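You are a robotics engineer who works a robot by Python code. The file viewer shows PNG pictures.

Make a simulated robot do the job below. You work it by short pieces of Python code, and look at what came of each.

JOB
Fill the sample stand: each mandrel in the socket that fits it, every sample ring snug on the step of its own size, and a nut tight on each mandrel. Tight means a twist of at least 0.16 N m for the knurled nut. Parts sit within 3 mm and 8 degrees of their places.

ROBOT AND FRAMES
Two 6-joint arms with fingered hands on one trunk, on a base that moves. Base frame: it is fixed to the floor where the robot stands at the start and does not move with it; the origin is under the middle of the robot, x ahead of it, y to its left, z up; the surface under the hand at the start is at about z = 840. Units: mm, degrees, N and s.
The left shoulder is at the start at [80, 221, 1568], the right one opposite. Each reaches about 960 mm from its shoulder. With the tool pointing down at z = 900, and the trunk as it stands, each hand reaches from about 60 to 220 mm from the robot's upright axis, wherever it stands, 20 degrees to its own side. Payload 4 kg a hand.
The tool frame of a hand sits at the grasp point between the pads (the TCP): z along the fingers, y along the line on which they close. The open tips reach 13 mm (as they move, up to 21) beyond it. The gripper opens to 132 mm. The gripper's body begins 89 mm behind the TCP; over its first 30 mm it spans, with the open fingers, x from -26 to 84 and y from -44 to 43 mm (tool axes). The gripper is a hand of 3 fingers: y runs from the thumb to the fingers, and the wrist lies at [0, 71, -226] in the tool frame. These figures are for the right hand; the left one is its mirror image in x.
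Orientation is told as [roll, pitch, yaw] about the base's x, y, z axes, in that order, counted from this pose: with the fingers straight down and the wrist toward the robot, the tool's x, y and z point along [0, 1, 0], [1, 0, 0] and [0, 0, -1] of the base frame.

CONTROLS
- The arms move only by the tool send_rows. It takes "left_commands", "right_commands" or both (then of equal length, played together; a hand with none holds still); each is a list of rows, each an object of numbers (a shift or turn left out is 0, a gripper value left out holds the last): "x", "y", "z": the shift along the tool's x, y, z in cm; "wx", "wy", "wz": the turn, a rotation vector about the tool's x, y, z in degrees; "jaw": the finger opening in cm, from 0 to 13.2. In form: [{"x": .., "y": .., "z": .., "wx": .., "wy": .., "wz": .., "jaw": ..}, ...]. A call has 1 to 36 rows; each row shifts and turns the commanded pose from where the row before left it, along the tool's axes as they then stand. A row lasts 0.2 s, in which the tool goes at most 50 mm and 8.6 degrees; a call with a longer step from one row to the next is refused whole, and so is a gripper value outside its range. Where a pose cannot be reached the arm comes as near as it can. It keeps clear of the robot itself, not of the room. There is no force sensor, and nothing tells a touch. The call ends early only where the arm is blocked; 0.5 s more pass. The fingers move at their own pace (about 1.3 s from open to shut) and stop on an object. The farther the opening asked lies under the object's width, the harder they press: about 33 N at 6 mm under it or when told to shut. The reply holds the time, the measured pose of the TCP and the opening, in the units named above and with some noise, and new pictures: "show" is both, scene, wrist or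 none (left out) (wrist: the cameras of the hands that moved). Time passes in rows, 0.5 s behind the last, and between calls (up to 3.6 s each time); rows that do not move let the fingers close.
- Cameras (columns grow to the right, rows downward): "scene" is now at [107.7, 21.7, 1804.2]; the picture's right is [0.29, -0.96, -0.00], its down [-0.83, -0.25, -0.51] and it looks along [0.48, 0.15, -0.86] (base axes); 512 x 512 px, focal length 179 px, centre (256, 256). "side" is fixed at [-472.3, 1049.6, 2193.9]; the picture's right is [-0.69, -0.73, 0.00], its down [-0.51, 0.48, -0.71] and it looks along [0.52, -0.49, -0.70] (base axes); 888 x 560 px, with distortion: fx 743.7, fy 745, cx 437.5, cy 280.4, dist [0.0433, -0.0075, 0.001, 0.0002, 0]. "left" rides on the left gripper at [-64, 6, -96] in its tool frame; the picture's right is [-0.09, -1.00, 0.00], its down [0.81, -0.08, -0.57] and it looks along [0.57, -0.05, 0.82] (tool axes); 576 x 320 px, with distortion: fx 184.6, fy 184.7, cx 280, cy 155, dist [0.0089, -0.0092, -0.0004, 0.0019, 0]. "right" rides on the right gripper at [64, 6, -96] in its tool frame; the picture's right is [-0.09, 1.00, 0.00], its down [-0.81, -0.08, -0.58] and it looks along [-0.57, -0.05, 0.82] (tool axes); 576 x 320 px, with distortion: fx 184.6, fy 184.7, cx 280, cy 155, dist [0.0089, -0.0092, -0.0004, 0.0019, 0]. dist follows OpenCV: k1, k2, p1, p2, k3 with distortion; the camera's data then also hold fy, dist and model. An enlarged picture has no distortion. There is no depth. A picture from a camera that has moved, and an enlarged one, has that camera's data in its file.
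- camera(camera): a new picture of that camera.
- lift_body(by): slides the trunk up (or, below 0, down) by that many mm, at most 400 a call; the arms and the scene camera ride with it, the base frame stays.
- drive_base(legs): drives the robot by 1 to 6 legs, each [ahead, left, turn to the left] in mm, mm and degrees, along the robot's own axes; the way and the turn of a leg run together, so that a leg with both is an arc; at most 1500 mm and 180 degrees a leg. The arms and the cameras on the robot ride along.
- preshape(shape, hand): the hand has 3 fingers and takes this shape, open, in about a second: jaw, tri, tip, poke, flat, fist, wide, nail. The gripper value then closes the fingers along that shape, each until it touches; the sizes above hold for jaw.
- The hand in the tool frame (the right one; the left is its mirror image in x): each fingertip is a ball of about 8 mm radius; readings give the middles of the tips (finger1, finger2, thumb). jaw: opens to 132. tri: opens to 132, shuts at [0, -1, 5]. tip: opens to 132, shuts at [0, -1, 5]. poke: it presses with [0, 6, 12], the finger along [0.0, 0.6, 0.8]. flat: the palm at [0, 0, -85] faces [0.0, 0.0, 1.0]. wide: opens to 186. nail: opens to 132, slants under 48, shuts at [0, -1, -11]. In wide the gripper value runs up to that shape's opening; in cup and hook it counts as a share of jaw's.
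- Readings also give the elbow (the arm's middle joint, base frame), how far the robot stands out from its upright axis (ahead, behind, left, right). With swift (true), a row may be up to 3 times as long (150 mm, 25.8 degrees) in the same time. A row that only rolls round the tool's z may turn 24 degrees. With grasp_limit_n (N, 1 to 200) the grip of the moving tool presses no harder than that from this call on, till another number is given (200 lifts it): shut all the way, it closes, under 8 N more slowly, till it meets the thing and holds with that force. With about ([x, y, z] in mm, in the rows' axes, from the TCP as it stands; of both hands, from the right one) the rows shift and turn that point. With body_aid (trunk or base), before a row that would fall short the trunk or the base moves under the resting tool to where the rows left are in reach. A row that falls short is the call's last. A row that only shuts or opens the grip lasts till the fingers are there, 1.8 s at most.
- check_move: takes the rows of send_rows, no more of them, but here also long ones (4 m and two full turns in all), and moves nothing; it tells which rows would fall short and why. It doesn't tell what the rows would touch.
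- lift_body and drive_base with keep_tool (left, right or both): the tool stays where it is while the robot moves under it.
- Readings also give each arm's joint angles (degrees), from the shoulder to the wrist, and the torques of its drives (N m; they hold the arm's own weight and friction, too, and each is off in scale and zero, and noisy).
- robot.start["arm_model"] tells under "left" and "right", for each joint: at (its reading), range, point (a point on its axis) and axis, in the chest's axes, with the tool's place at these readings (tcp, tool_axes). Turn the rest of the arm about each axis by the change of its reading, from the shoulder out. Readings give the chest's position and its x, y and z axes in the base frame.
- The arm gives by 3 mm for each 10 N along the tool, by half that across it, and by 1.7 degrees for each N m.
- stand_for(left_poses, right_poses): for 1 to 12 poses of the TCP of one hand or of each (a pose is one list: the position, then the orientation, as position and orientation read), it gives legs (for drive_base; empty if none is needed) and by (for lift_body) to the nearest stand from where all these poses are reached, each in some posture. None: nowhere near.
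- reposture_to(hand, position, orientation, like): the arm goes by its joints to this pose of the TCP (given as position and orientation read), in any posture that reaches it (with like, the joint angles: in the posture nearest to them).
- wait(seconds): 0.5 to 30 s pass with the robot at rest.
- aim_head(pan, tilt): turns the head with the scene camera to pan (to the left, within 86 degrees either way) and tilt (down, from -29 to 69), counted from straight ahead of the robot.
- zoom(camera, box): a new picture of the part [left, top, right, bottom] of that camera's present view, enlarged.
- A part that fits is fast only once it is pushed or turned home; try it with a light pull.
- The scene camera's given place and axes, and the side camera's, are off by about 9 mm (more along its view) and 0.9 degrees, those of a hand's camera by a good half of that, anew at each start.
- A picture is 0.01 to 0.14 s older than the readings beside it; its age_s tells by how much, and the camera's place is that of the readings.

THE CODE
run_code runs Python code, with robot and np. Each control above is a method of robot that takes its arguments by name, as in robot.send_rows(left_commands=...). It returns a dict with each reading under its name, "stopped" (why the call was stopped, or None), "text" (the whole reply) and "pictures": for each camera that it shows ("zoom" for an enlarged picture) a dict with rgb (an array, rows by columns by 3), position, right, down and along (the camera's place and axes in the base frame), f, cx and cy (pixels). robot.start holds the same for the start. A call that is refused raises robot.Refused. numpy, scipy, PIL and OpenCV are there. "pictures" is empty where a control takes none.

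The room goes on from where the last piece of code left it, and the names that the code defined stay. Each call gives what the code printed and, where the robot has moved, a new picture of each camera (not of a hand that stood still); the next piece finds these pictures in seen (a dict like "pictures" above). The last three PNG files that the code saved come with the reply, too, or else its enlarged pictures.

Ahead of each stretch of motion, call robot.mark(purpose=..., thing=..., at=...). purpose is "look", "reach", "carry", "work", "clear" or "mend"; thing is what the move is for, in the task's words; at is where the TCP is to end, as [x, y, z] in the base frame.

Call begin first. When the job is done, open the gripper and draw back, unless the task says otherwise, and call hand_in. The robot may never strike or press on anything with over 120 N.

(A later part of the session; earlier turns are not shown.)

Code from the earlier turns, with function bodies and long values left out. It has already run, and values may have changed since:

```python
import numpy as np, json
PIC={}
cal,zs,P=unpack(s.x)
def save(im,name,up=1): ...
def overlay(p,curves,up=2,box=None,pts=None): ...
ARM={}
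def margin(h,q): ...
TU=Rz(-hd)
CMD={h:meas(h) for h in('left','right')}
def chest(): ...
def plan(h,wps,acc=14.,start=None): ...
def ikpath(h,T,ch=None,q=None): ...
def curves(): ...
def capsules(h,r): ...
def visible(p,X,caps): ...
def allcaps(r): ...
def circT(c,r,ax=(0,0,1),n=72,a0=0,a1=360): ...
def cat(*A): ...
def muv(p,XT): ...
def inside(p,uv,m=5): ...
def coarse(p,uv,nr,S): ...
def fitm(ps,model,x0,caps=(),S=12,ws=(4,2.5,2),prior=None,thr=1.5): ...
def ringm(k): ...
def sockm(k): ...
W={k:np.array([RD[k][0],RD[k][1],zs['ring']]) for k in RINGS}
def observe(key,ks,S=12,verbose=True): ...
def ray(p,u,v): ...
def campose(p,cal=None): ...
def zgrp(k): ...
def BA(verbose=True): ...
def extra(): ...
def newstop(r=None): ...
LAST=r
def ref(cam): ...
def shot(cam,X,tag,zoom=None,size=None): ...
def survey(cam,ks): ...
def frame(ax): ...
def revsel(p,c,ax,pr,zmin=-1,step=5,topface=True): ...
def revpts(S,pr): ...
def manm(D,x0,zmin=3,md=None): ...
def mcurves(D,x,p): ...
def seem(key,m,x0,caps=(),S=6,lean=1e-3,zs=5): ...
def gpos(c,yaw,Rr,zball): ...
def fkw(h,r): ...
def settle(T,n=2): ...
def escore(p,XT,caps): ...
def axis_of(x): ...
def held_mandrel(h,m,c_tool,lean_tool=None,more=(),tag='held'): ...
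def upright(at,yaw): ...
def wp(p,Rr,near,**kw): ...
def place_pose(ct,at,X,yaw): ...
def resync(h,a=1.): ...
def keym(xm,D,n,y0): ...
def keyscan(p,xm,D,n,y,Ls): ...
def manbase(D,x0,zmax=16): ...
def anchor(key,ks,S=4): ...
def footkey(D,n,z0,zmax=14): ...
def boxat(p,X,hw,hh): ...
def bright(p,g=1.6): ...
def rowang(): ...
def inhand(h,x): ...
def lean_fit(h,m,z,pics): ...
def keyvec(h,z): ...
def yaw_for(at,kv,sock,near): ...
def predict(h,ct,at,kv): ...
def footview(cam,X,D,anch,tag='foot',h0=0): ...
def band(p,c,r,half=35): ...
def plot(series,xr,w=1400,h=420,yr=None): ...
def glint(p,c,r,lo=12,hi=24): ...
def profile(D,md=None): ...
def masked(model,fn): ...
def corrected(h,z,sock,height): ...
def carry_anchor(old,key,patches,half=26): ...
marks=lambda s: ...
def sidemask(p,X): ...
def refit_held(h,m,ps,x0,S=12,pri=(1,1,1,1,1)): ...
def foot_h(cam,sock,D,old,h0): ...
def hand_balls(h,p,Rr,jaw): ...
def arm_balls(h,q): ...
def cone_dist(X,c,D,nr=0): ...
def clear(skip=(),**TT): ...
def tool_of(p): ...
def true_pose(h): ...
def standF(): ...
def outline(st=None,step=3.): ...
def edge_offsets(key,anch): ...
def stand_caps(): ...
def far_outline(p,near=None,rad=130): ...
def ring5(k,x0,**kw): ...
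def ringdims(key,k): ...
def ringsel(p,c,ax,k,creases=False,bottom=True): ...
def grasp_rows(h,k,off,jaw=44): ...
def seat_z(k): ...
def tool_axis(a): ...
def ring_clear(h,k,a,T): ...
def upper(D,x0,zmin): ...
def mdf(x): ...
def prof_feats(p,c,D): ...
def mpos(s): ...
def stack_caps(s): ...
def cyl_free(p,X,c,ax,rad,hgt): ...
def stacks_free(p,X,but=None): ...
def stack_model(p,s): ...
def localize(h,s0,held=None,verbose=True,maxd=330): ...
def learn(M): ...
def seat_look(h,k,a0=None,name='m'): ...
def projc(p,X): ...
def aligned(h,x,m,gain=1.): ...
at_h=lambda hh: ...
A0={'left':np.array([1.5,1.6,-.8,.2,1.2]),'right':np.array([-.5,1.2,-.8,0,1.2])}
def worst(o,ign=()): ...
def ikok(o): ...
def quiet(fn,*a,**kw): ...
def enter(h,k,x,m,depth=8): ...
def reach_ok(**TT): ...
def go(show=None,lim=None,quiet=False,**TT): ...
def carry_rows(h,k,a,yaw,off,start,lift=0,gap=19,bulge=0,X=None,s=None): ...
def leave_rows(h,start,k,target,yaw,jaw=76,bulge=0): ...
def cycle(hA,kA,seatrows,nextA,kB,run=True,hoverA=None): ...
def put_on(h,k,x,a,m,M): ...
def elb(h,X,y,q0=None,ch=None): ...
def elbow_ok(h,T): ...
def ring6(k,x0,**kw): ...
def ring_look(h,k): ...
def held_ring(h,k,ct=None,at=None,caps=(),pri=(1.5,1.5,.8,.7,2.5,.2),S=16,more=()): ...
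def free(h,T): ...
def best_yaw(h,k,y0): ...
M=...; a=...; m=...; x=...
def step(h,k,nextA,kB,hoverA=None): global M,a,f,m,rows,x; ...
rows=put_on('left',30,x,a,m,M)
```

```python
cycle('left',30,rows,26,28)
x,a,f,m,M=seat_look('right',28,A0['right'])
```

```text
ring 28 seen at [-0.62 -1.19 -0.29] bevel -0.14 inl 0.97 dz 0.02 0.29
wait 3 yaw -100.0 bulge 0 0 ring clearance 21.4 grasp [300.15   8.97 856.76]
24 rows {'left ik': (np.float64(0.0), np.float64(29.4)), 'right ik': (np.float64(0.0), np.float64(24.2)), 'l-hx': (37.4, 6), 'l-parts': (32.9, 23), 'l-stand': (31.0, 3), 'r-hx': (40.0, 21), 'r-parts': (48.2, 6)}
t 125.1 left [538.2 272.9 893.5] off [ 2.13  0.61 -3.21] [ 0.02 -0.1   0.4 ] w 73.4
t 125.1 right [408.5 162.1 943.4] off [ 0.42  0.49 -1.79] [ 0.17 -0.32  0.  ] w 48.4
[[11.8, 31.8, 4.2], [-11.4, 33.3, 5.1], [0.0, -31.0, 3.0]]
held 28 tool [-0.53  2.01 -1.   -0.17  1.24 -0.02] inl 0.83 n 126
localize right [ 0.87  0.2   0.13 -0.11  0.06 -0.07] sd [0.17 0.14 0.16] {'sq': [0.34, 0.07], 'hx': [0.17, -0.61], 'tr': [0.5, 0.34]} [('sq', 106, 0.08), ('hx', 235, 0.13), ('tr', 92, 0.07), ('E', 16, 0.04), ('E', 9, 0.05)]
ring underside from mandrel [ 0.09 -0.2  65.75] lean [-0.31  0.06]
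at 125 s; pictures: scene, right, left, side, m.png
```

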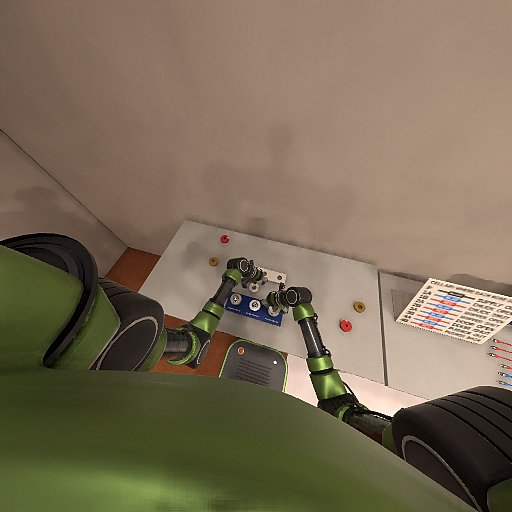

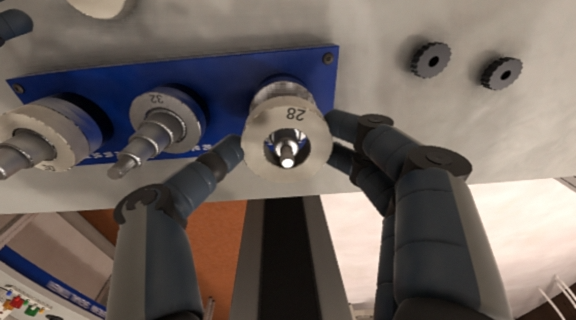

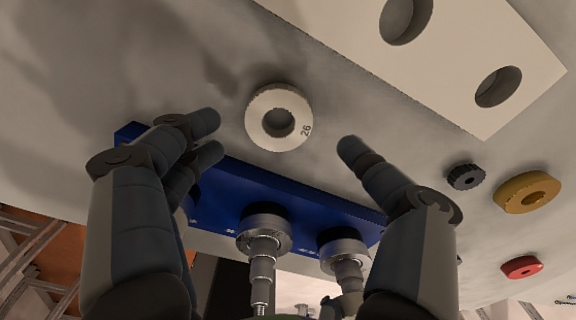

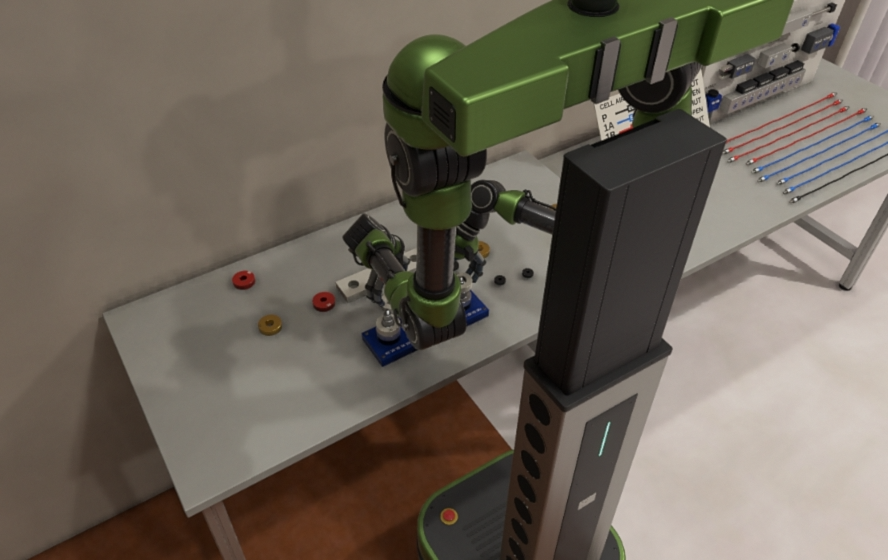

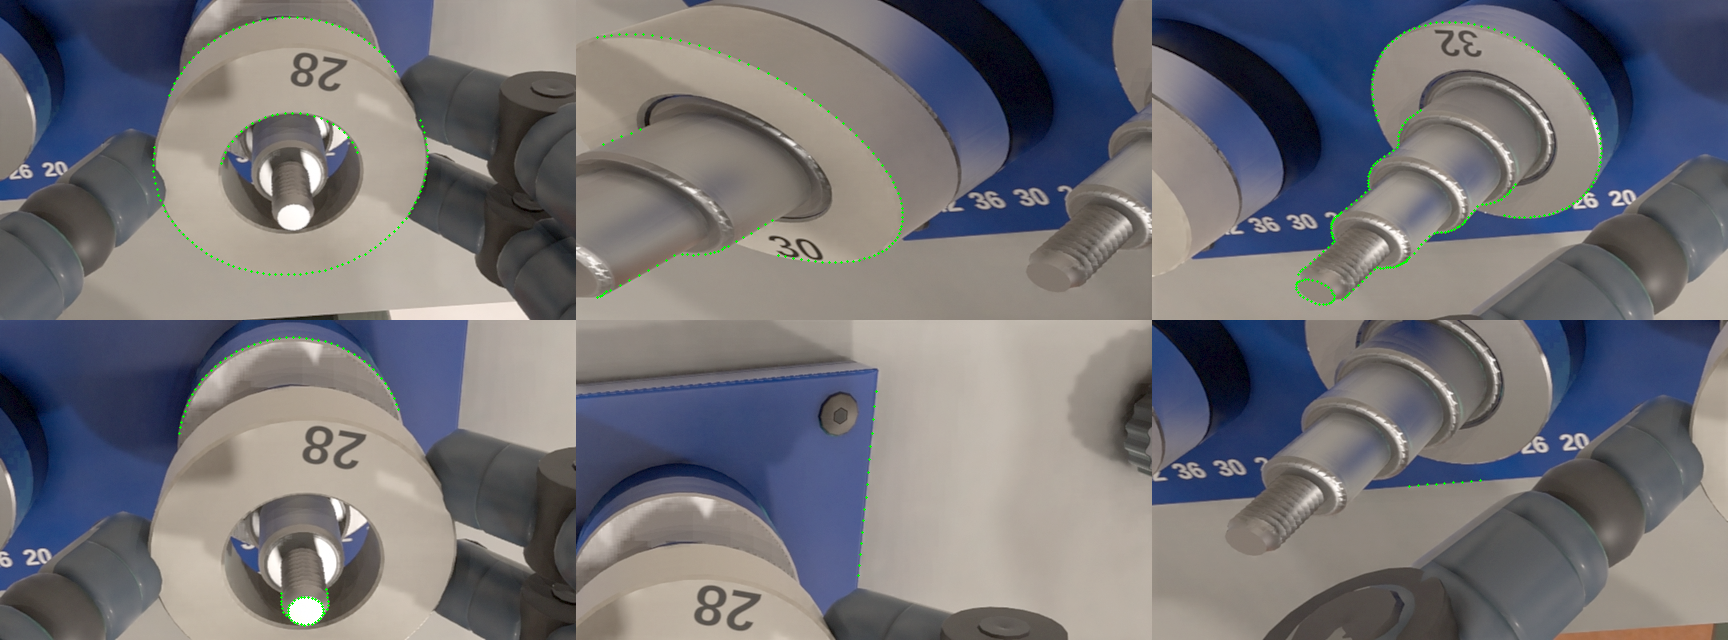

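```python
NK={}
for n,cam in (('n2','right'),('n3','right'),('n1','left')):
    NK[n]=shot(cam,P[n]-[0,0,6],'nut'+n,zoom=6)
    print(n,NK[n],P[n])
save(np.hstack([bright(PIC[NK[n]])['rgb'] if isinstance(bright(PIC[NK[n]]),dict) else bright(PIC[NK[n]]) for n in ('n1','n2','n3')]),'nuts')
```

```text
n2 40r_nutn2 [405.53  19.85 856.85]
n3 40r_nutn3 [374.82 -51.31 856.85]
n1 40l_nutn1 [525.43  69.58 856.85]
at 125 s; pictures: nuts.png
```

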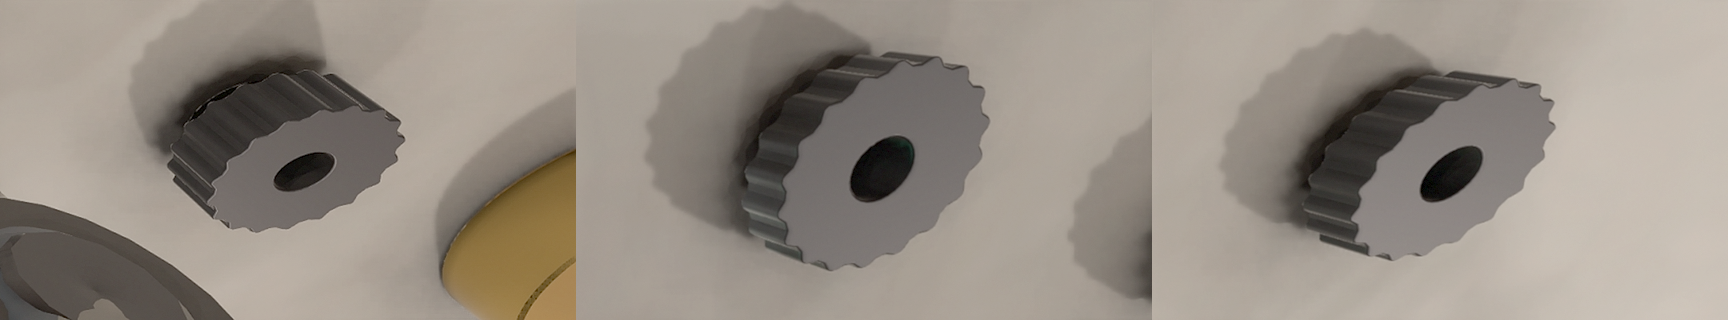

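```python
step('right',28,24,26)
```

```text
t 127.2 right [408.5 162.  919. ] off [ 0.44  0.2  -0.54] [ 0.18 -0.24 -0.11] w 48.4
held 28 tool [-0.47  1.9  -0.86 -0.16  0.98 -0.  ] inl 0.89 n 110
localize right [ 0.12  0.33 -0.52 -0.08 -0.04 -0.05] sd [0.17 0.14 0.15] {'sq': [0.45, 0.24], 'hx': [0.27, -0.62], 'tr': [0.44, 0.27]} [('sq', 60, 0.07), ('hx', 229, 0.12), ('tr', 134, 0.07), ('E', 13, 0.1), ('E', 5, 0.13)]
ring underside from mandrel [-0.07 -0.26 40.65] lean [0.19 0.36]
ring 28 above its seat 8.55
ring 26 seen at [ 0.33 -0.84 -1.  ] bevel -0.11 inl 0.98 dz 0.22 1.0
wait 3 yaw 100.0 bulge 0 0 ring clearance 23.2 grasp [533.91 272.34 857.68]
23 rows {'left ik': (np.float64(0.0), np.float64(29.8)), 'right ik': (np.float64(0.0), np.float64(25.5)), 'arms': (59.3, 8), 'r-hx': (21.4, 5), 'r-parts': (32.7, 22), 'r-stand': (29.5, 3), 'l-tr': (45.0, 20), 'l-sq': (34.4, 7), 'l-stand': (14.9, 7)}
t 132.8 right [ 482.4 -297.4  896.7] off [-0.79  2.36 -0.26] [-0.05 -0.28  0.3 ] w 74.7
t 132.8 left [427.3 255.6 944.1] off [ 1.46 -1.16 -2.81] [ 0.11 -0.22  0.3 ] w 49.2
[[-11.9, 32.5, 4.8], [12.0, 32.5, 5.2], [0.5, -30.5, 3.6]]
held 26 tool [ 0.36  1.76 -0.45  0.28  1.06 -0.  ] inl 0.85 n 135
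localize left [ 0.73 -0.28  0.43 -0.01 -0.1   0.  ] sd [0.14 0.16 0.15] {'sq': [0.47, -0.0], 'hx': [0.32, -0.56], 'tr': [0.36, 0.11]} [('sq', 199, 0.1), ('hx', 92, 0.17), ('tr', 44, 0.05), ('E', 12, 0.09), ('E', 7, 0.18), ('E', 5, 0.31)]
ring underside from mandrel [ 1.33 -0.45 66.28] lean [-0.33 -0.27]
at 133 s; pictures: scene, right, left, side, in.png, m.png
```

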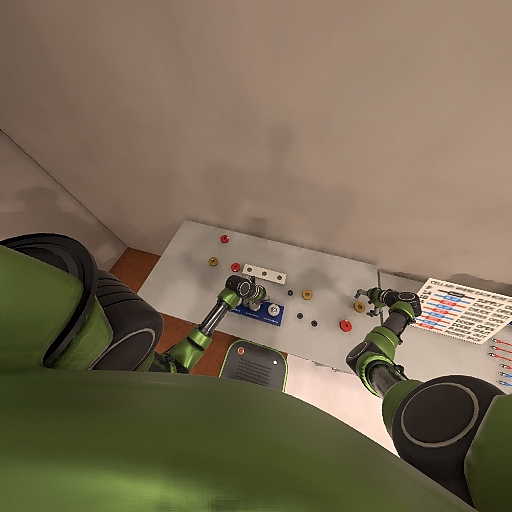

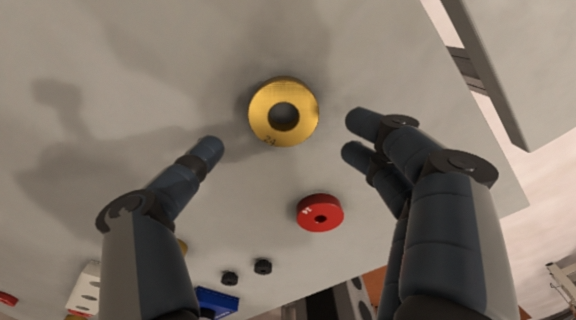

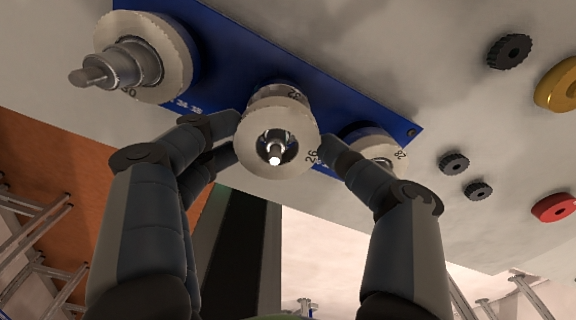

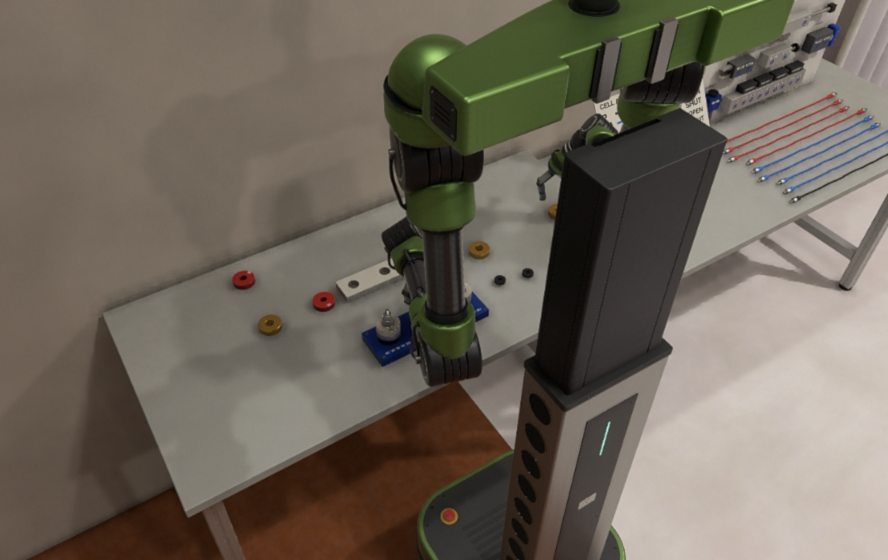

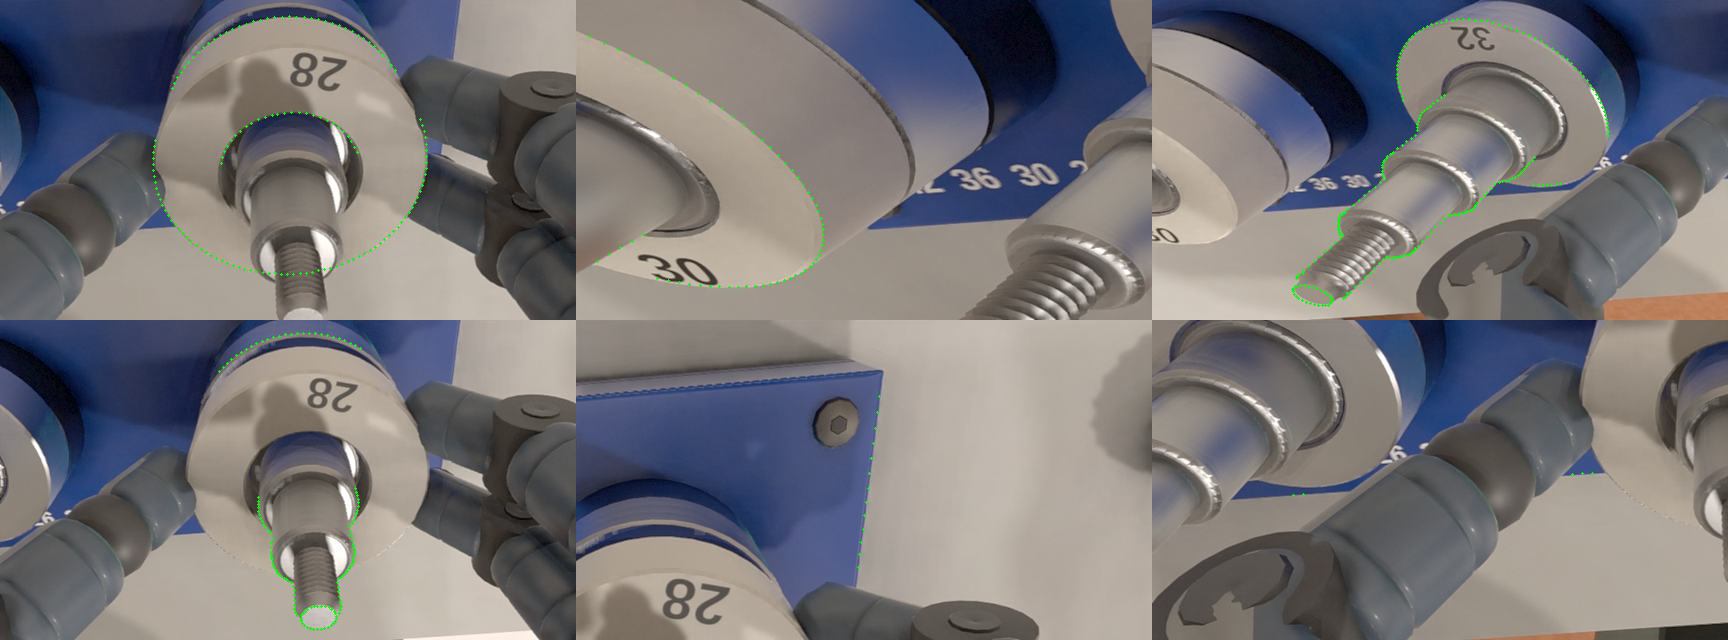

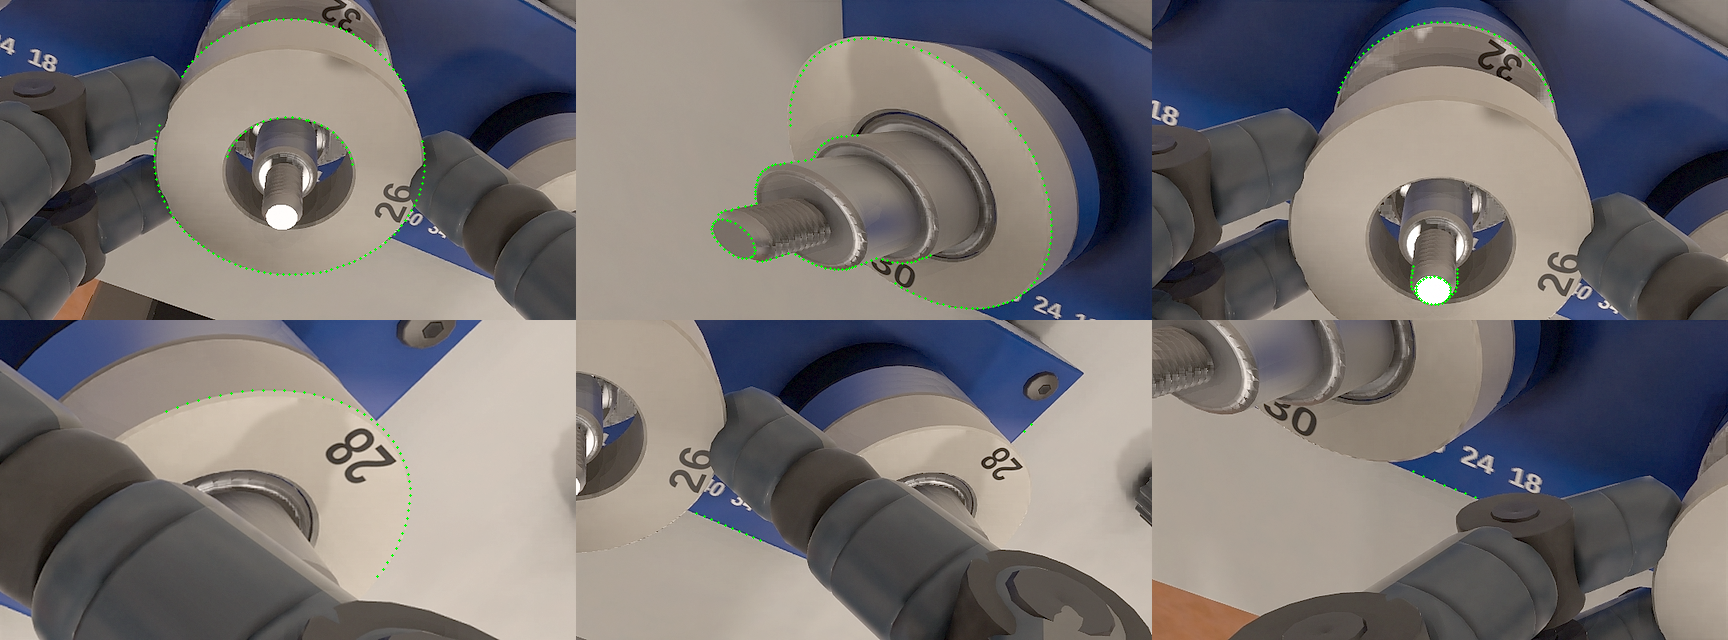

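```python
NKS={n:[NK[n]] for n in NK}
for n in ('n1','n2','n3'):
    NKS[n].append(shot('left',P[n]-[0,0,6],'nut'+n,zoom=6))
step('left',26,20,24)
```

```text
t 134.7 left [424.7 256.9 918.1] off [ 0.11 -0.38 -2.64] [ 0.39 -0.55  0.3 ] w 49.2
held 26 tool [ 0.28  1.79 -0.34  0.28  1.17  0.01] inl 0.85 n 115
localize left [ 0.35 -0.29 -0.23  0.01 -0.09 -0.04] sd [0.13 0.15 0.13] {'sq': [0.48, 0.01], 'hx': [0.22, -0.43], 'tr': [0.39, -0.0]} [('sq', 195, 0.09), ('hx', 143, 0.09), ('tr', 36, 0.06), ('E', 18, 0.04), ('E', 7, 0.29), ('E', 5, 0.14)]
ring underside from mandrel [-0.17  0.09 40.74] lean [-0.34 -0.15]
ring 26 above its seat 8.63
ring 24 seen at [-0.62  0.27  0.89] bevel 0.44 inl 0.92 dz -0.04 -0.89
wait 3 yaw -115.0 bulge 0 0 ring clearance 20.7 grasp [ 483.43 -301.5   855.11]
32 rows {'left ik': (np.float64(0.0), np.float64(30.9)), 'right ik': (np.float64(0.0), np.float64(17.0)), 'l-tr': (19.8, 6), 'l-sq': (17.8, 6), 'l-parts': (33.2, 19), 'l-stand': (30.9, 3), 'r-hx': (25.1, 25), 'r-tr': (30.0, 23), 'r-parts': (58.0, 14)}
t 142.1 left [673.5 536.4 896.3] off [-2.26  1.49 -1.58] [-0.   -0.28  0.  ] w 74.8
t 142.1 right [445.7 358.3 961.8] off [ 0.15  0.89 -0.76] [-0.33 -0.26  0.01] w 48.4
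[[12.4, 32.5, 5.1], [-11.9, 32.8, 4.8], [0.1, -32.2, 2.7]]
held 24 tool [ 0.    1.64 -0.53 -0.16  1.4   0.04] inl 0.89 n 130
localize right [ 0.35  0.48 -0.76  0.05 -0.02 -0.08] sd [0.18 0.15 0.2 ] {'sq': [0.4, 0.22], 'hx': [0.12, -0.35], 'tr': [0.59, -0.14]} [('sq', 44, 0.07), ('hx', 186, 0.13), ('tr', 65, 0.22), ('E', 18, 0.02)]
ring underside from mandrel [ 0.05 -0.8  83.25] lean [-0.25  0.3 ]
at 142 s; pictures: scene, right, left, side, in.png, m.png
```

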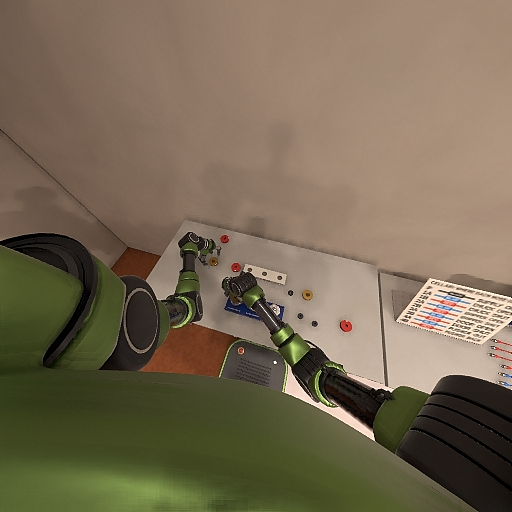

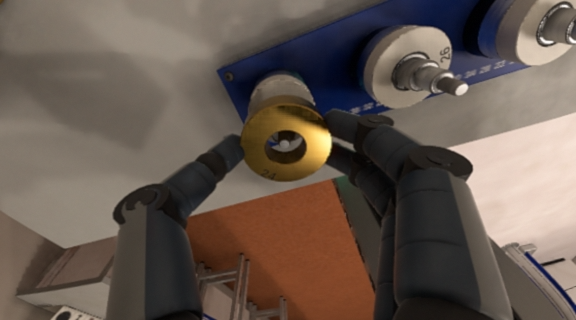

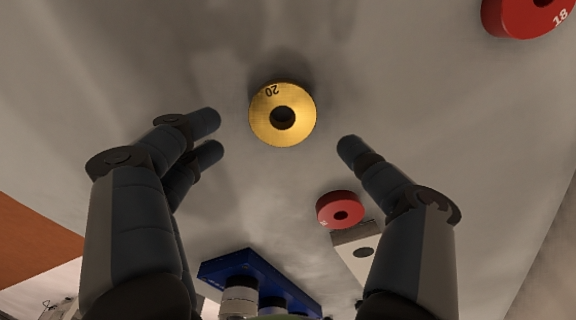

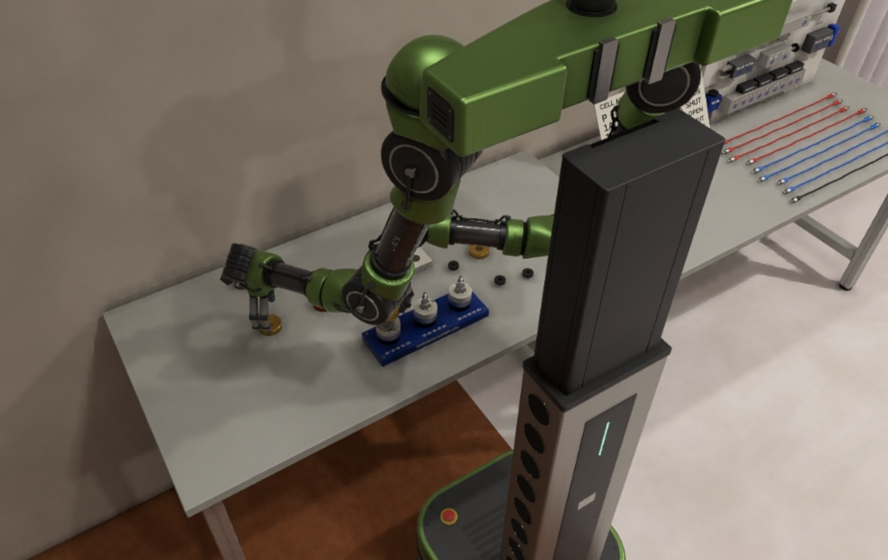

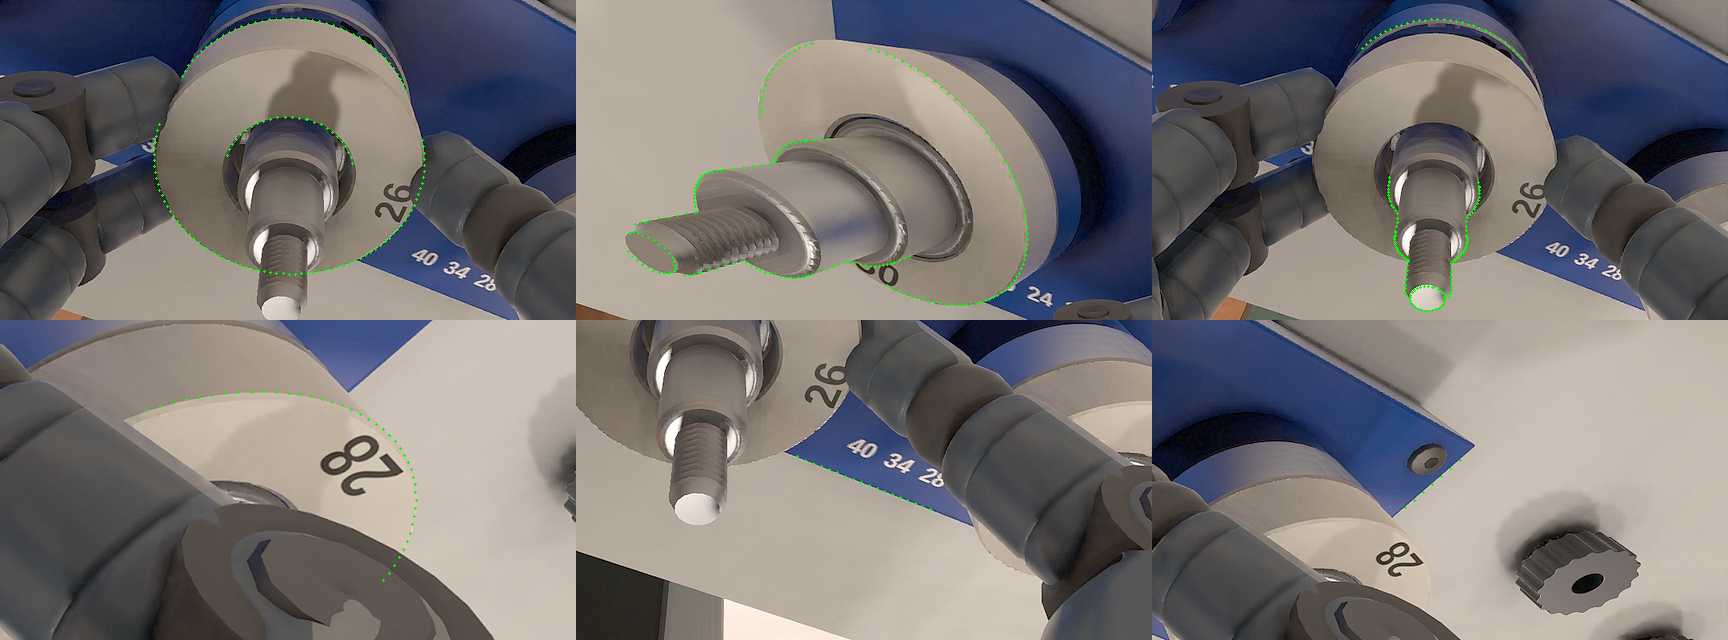

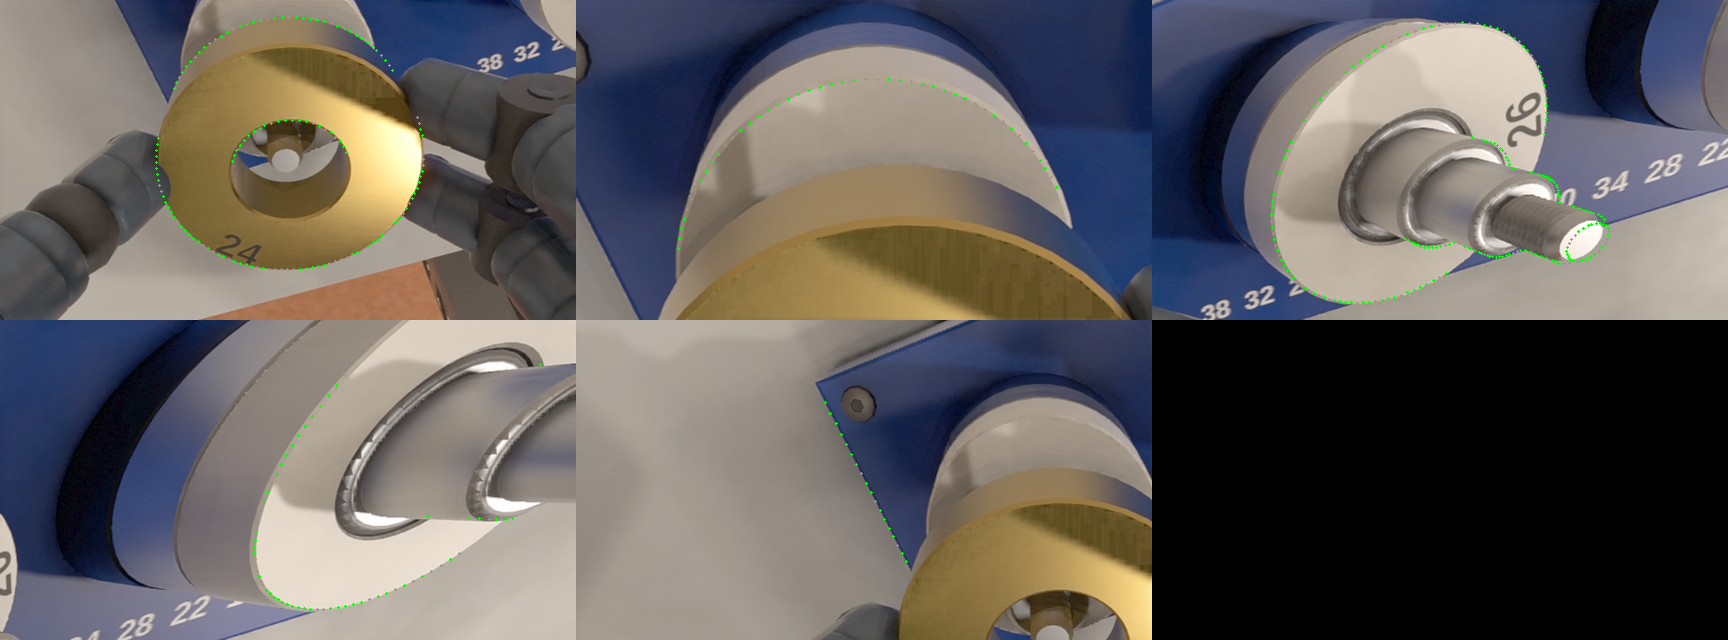

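```python
step('right',24,22,20)
```

```text
t 144.2 right [444.4 358.7 934.6] off [-1.16  0.57 -0.81] [-0.05 -0.46 -0.  ] w 48.3
held 24 tool [ 0.04  1.52 -0.19 -0.26  1.2   0.02] inl 0.86 n 131
localize right [ 0.55 -1.66  0.21  0.09 -0.05  0.02] sd [0.18 0.14 0.17] {'sq': [0.59, 0.05], 'hx': [0.05, -0.26], 'tr': [0.39, -0.13]} [('sq', 111, 0.06), ('hx', 173, 0.18), ('tr', 27, 0.04), ('E', 17, 0.14)]
ring underside from mandrel [-0.75  0.4  55.54] lean [-0.17  0.01]
ring 24 above its seat 7.44
ring 20 seen at [0.76 0.1  0.21] bevel 0.47 inl 0.81 dz -0.04 -0.21
wait 3 yaw 120.0 bulge 0 0 ring clearance 25.5 grasp [677.98 534.62 856.03]
26 rows {'left ik': (np.float64(0.0), np.float64(24.0)), 'right ik': (np.float64(0.0), np.float64(18.5)), 'r-hx': (17.7, 10), 'r-tr': (38.6, 12), 'r-parts': (30.5, 20), 'r-stand': (46.6, 3), 'l-sq': (30.0, 19)}
t 150.3 right [523.1 -23.4 896.8] off [-0.06  2.19  1.49] [ 0.14 -0.18  0.1 ] w 75.6
t 150.3 left [426.4 257.4 962.5] off [ 1.53 -0.39 -1.  ] [ 0.27 -0.18  0.3 ] w 48.5
[[-11.7, 32.4, 5.2], [12.2, 31.8, 5.0], [-0.2, -32.1, 3.3]]
held 20 tool [-0.25  1.43  0.07  0.25  0.95  0.05] inl 0.66 n 130
localize left [ 0.48 -0.64 -0.44 -0.03 -0.04 -0.02] sd [0.15 0.16 0.23] {'sq': [0.25, 0.31], 'hx': [0.15, -0.49], 'tr': [0.56, -0.08]} [('sq', 82, 0.14), ('hx', 48, 0.06), ('tr', 102, 0.13), ('E', 20, 0.12), ('E', 16, 0.03)]
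ring underside from mandrel [-0.06  0.15 83.86] lean [-0.09 -0.46]
at 150 s; pictures: scene, right, left, side, in.png, m.png
```

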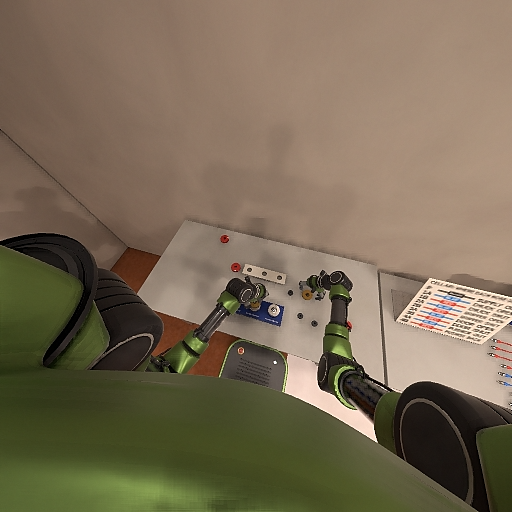

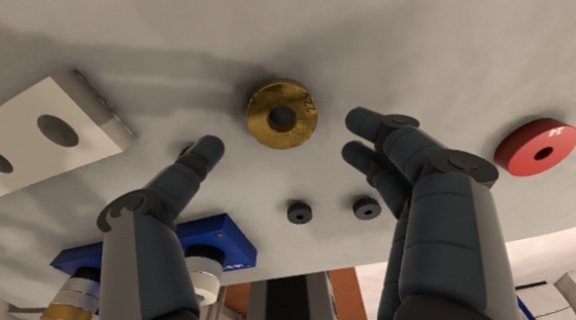

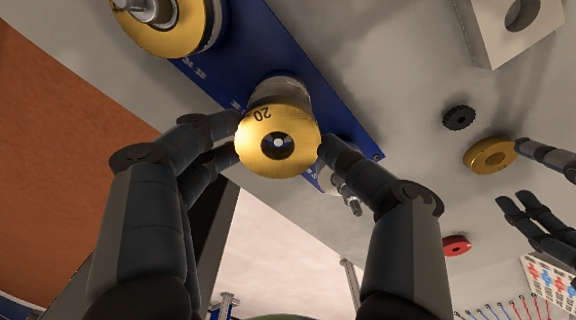

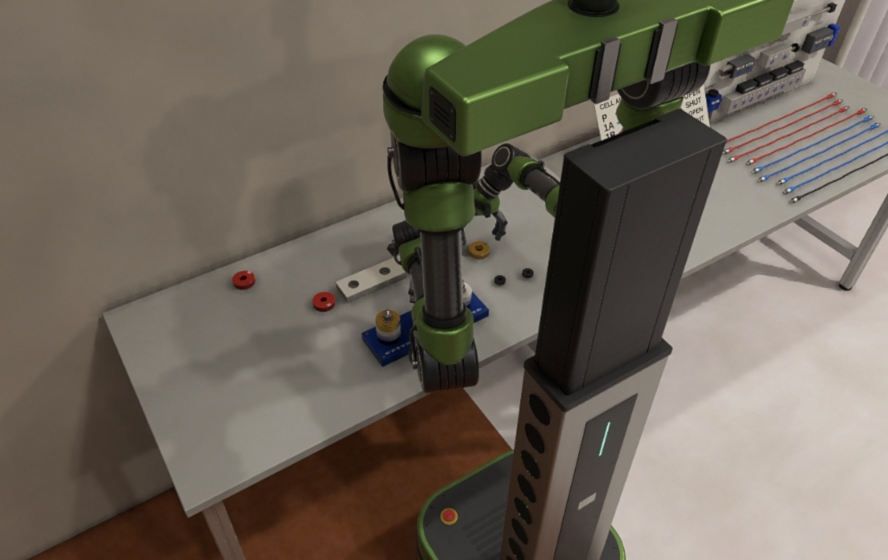

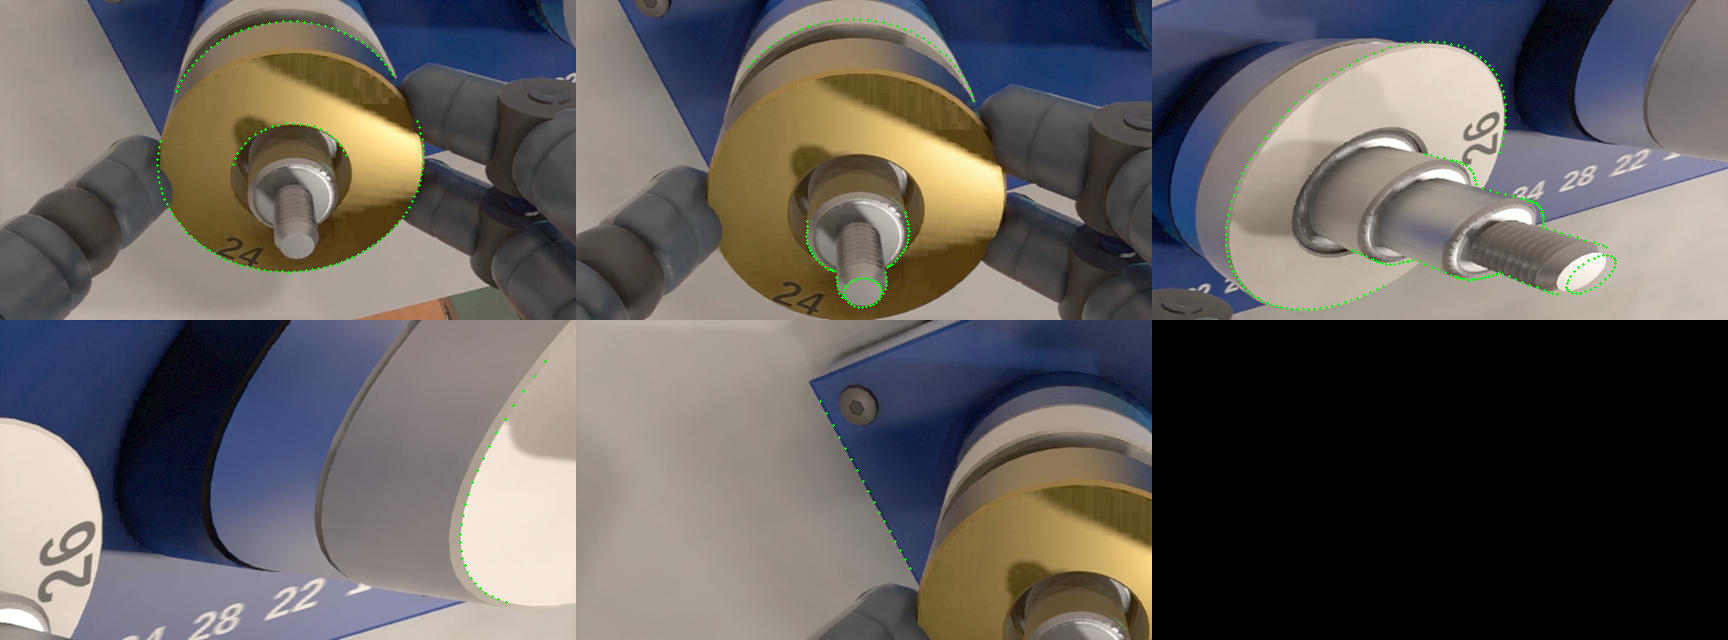

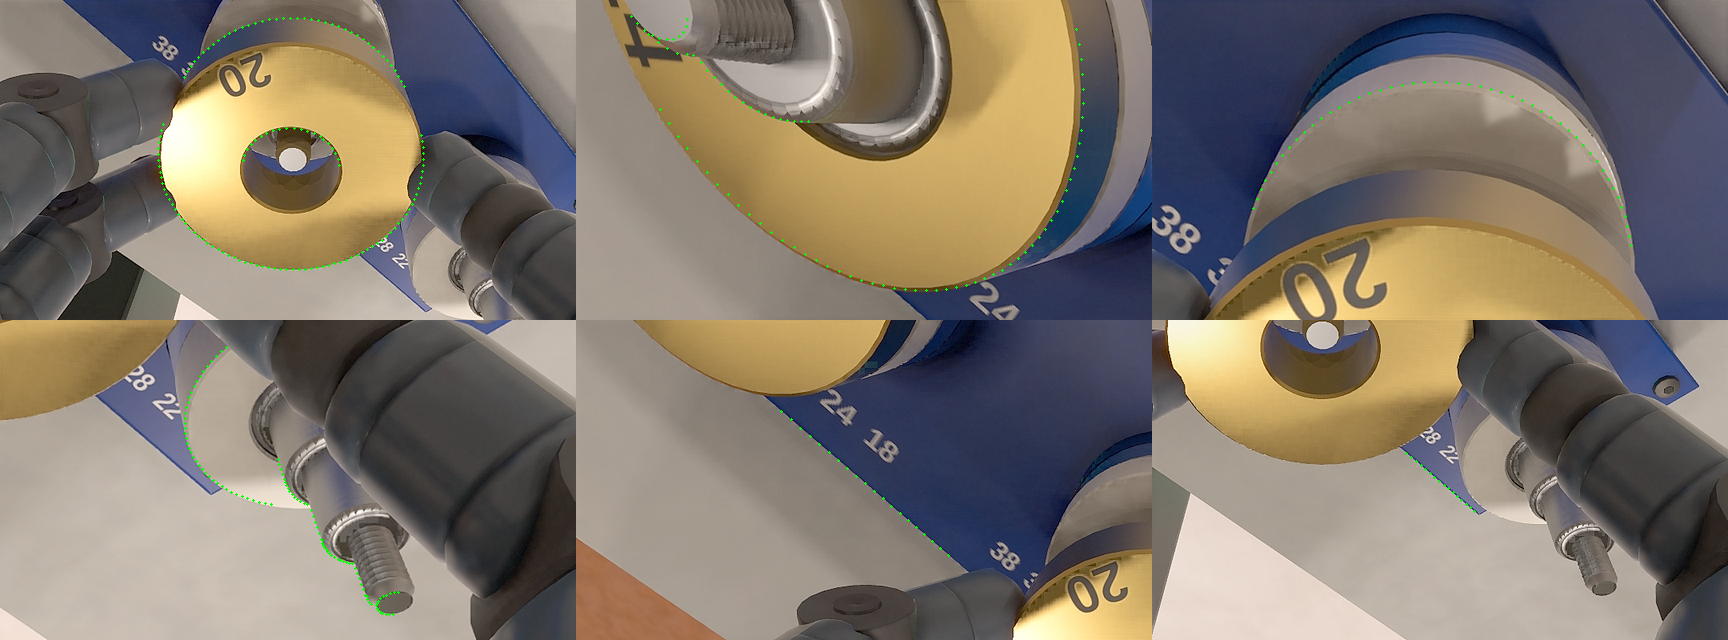

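```python
for n in ('n1',): NKS[n].append(shot('left',P[n]-[0,0,6],'nut'+n,zoom=6))
for n in ('n2','n3'): NKS[n].append(shot('right',P[n]-[0,0,6],'nut'+n,zoom=6))
print(W[18],W[14],W[16])
print(LAST['text'])
```

```text
[851.74 498.39 854.81] [ 379.33 -210.86  854.81] [651.91 394.09 854.81]
t: 150.3
left_position: [426.4, 257.4, 962.5]
left_orientation: [-0.1, -1.3, 120.3]
left_gripper_width: 48.5
left_shape: jaw
left_fingertips: [[-11.7, 32.4, 5.2], [12.2, 31.8, 5.0], [-0.2, -32.1, 3.3]]
left_joint angles: [-21.3, -22.0, 0.0, 115.5, 19.4, -59.5, 147.8]
left_joint torques: [-1.31, 1.13, -1.45, 9.27, 0.11, 1.25, 0.06]
left_elbow: [98.8, 497.3, 1206.9]
right_position: [523.1, -23.4, 896.8]
right_orientation: [0.1, 0.2, -114.9]
right_gripper_width: 75.6
right_shape: jaw
right_fingertips: [[11.9, 45.9, 4.6], [-11.8, 45.4, 4.4], [-0.4, -46.2, 3.9]]
right_joint angles: [2.9, 3.7, 0.0, 80.0, 40.3, -77.9, 94.2]
right_joint torques: [0.17, 9.5, -0.01, 6.53, 0.21, 0.0, -0.11]
right_elbow: [163.2, -6.0, 1198.1]
left joints allow a turn about the tool's z of: [90.0, -10.0]
right joints allow a turn about the tool's z of: [60.0, -80.0]
trunk travel left (down, up): [-821.0, 19.0]
robot x, y, heading: [67.5, 239.8, -11.3]
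stands out: [583.0, 290.0, 324.0, 302.0]
chest position: [69.5, 239.9, 1567.9]
chest axes: [[0.9815, -0.1914, -0.0015], [0.1914, 0.9815, 0.0], [0.0015, -0.0003, 1.0]]
head pan, tilt: [16.8, 59.4]
at 150 s; pictures: 626_zoom.png, 628_zoom.png, 629_zoom.png
```

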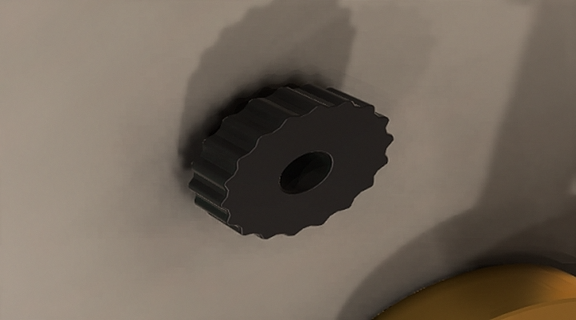

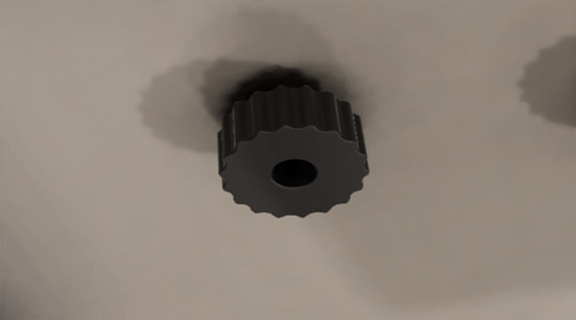

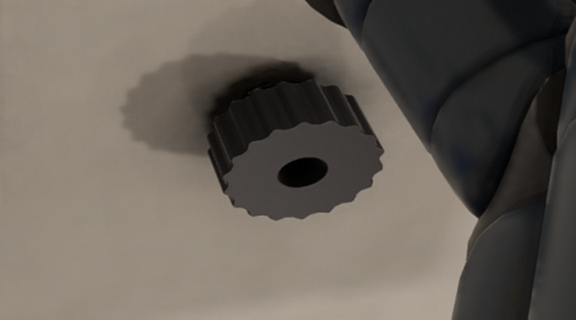

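```python
print(ARM['left']['rng'],ARM['right']['rng'])
c0,A_=chest()
for h,k,yaws in(('left',18,(140,150,160,170,180,190)),('right',14,(-110,-120,-130,-140,-150))):
  for dz in(60,80,100,120,140):
    out=[]
    for y in yaws:
        tgt=np.r_[W[k][:2],W[k][2]+40+dz]
        T=plan(h,[dict(p=np.r_[CMD[h][0][:2],1000]),dict(p=tgt,yaw=y,tilt=(0,0)),dict(d=[0,0,-40])])
        Q,E=ikpath(h,T);b=hand_balls(h,T[-1][0],T[-1][1],76);b2=arm_balls(h,Q[-1])
        wall=min((822-(b[0]@TU)[:,0]-b[1]).min(),(822-(b2[0]@TU)[:,0]-b2[1]).min())
        out.append((y,int(E.max()),int(min(margin(h,q) for q in Q)),int(Q[-1][2]),int(wall),int(elbow_ok(h,T))))
    print(h,dz,out)
```

```text
[[-107.  107.]
 [ -66.  124.]
 [   2.  147.]
 [-164.  164.]
 [-115.  115.]
 [-172.  172.]] [[-107.  107.]
 [ -66.  124.]
 [   2.  147.]
 [-164.  164.]
 [-115.  115.]
 [-172.  172.]]
left 60 [(140, 44, 0, 2, 18, 1), (150, 30, 24, 32, 14, 1), (160, 33, 0, 2, 11, 1), (170, 27, 0, 2, 11, 1), (180, 22, 0, 2, 12, 1), (190, 134, 0, 29, 14, 1)]
left 80 [(140, 27, 13, 27, 18, 1), (150, 25, 0, 2, 14, 1), (160, 24, 0, 16, 11, 1), (170, 6, 0, 2, 11, 1), (180, 9, 1, 13, 12, 1), (190, 81, 0, 2, 14, 1)]
left 100 [(140, 11, 0, 2, 18, 1), (150, 12, 11, 13, 14, 1), (160, 0, 16, 18, 11, 1), (170, 0, 16, 25, 11, 1), (180, 0, 0, 28, 12, 1), (190, 71, 0, 26, 14, 1)]
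left 120 [(140, 1, 7, 9, 18, 1), (150, 0, 24, 26, 14, 1), (160, 0, 23, 32, 11, 1), (170, 0, 15, 36, 11, 1), (180, 0, 0, 37, 12, 1), (190, 65, 0, 36, 14, 1)]
left 140 [(140, 0, 24, 29, 18, 1), (150, 0, 24, 36, 14, 1), (160, 0, 23, 40, 11, 1), (170, 0, 13, 42, 11, 1), (180, 1, 0, 44, 12, 1), (190, 63, 0, 43, 14, 1)]
right 60 [(-110, 0, 5, 86, 323, 1), (-120, 0, 10, 88, 327, 1), (-130, 0, 16, 90, 333, 1), (-140, 0, 22, 92, 341, 1), (-150, 0, 23, 94, 350, 1)]
right 80 [(-110, 0, 2, 90, 323, 1), (-120, 0, 8, 92, 327, 1), (-130, 0, 14, 94, 333, 1), (-140, 0, 19, 96, 341, 1), (-150, 0, 23, 98, 350, 1)]
right 100 [(-110, 0, 0, 93, 323, 1), (-120, 0, 5, 95, 327, 1), (-130, 0, 11, 97, 333, 1), (-140, 0, 17, 99, 341, 1), (-150, 0, 23, 101, 350, 1)]
right 120 [(-110, 11, 0, 97, 323, 1), (-120, 0, 3, 99, 327, 1), (-130, 0, 9, 101, 333, 1), (-140, 0, 15, 103, 341, 1), (-150, 0, 21, 104, 350, 1)]
right 140 [(-110, 25, 0, 100, 323, 1), (-120, 0, 0, 102, 327, 1), (-130, 0, 6, 104, 333, 1), (-140, 0, 12, 106, 341, 1), (-150, 0, 18, 108, 350, 1)]
at 150 s; pictures: none, as the robot has not moved
```

```python
ps=ref('side');pc=ref('scene')
def line(u,z,v0=-300,v1=1500): 
    v=np.linspace(v0,v1,90);return np.c_[np.full(90,u),v,np.full(90,z)]@TU.T
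print(TU)
im=overlay(bright(ps),[line(822,839.8),line(822,0),line(880,0)],2,box=(0,200,440,560))
im2=overlay(bright(pc),[line(822,839.8),line(822,0),line(880,0)],4,box=(60,160,280,340))
save(np.hstack([im,im2]),'wall')
```

```text
[[ 0.98  0.19  0.  ]
 [-0.19  0.98  0.  ]
 [ 0.    0.    1.  ]]
at 150 s; pictures: wall.png
```

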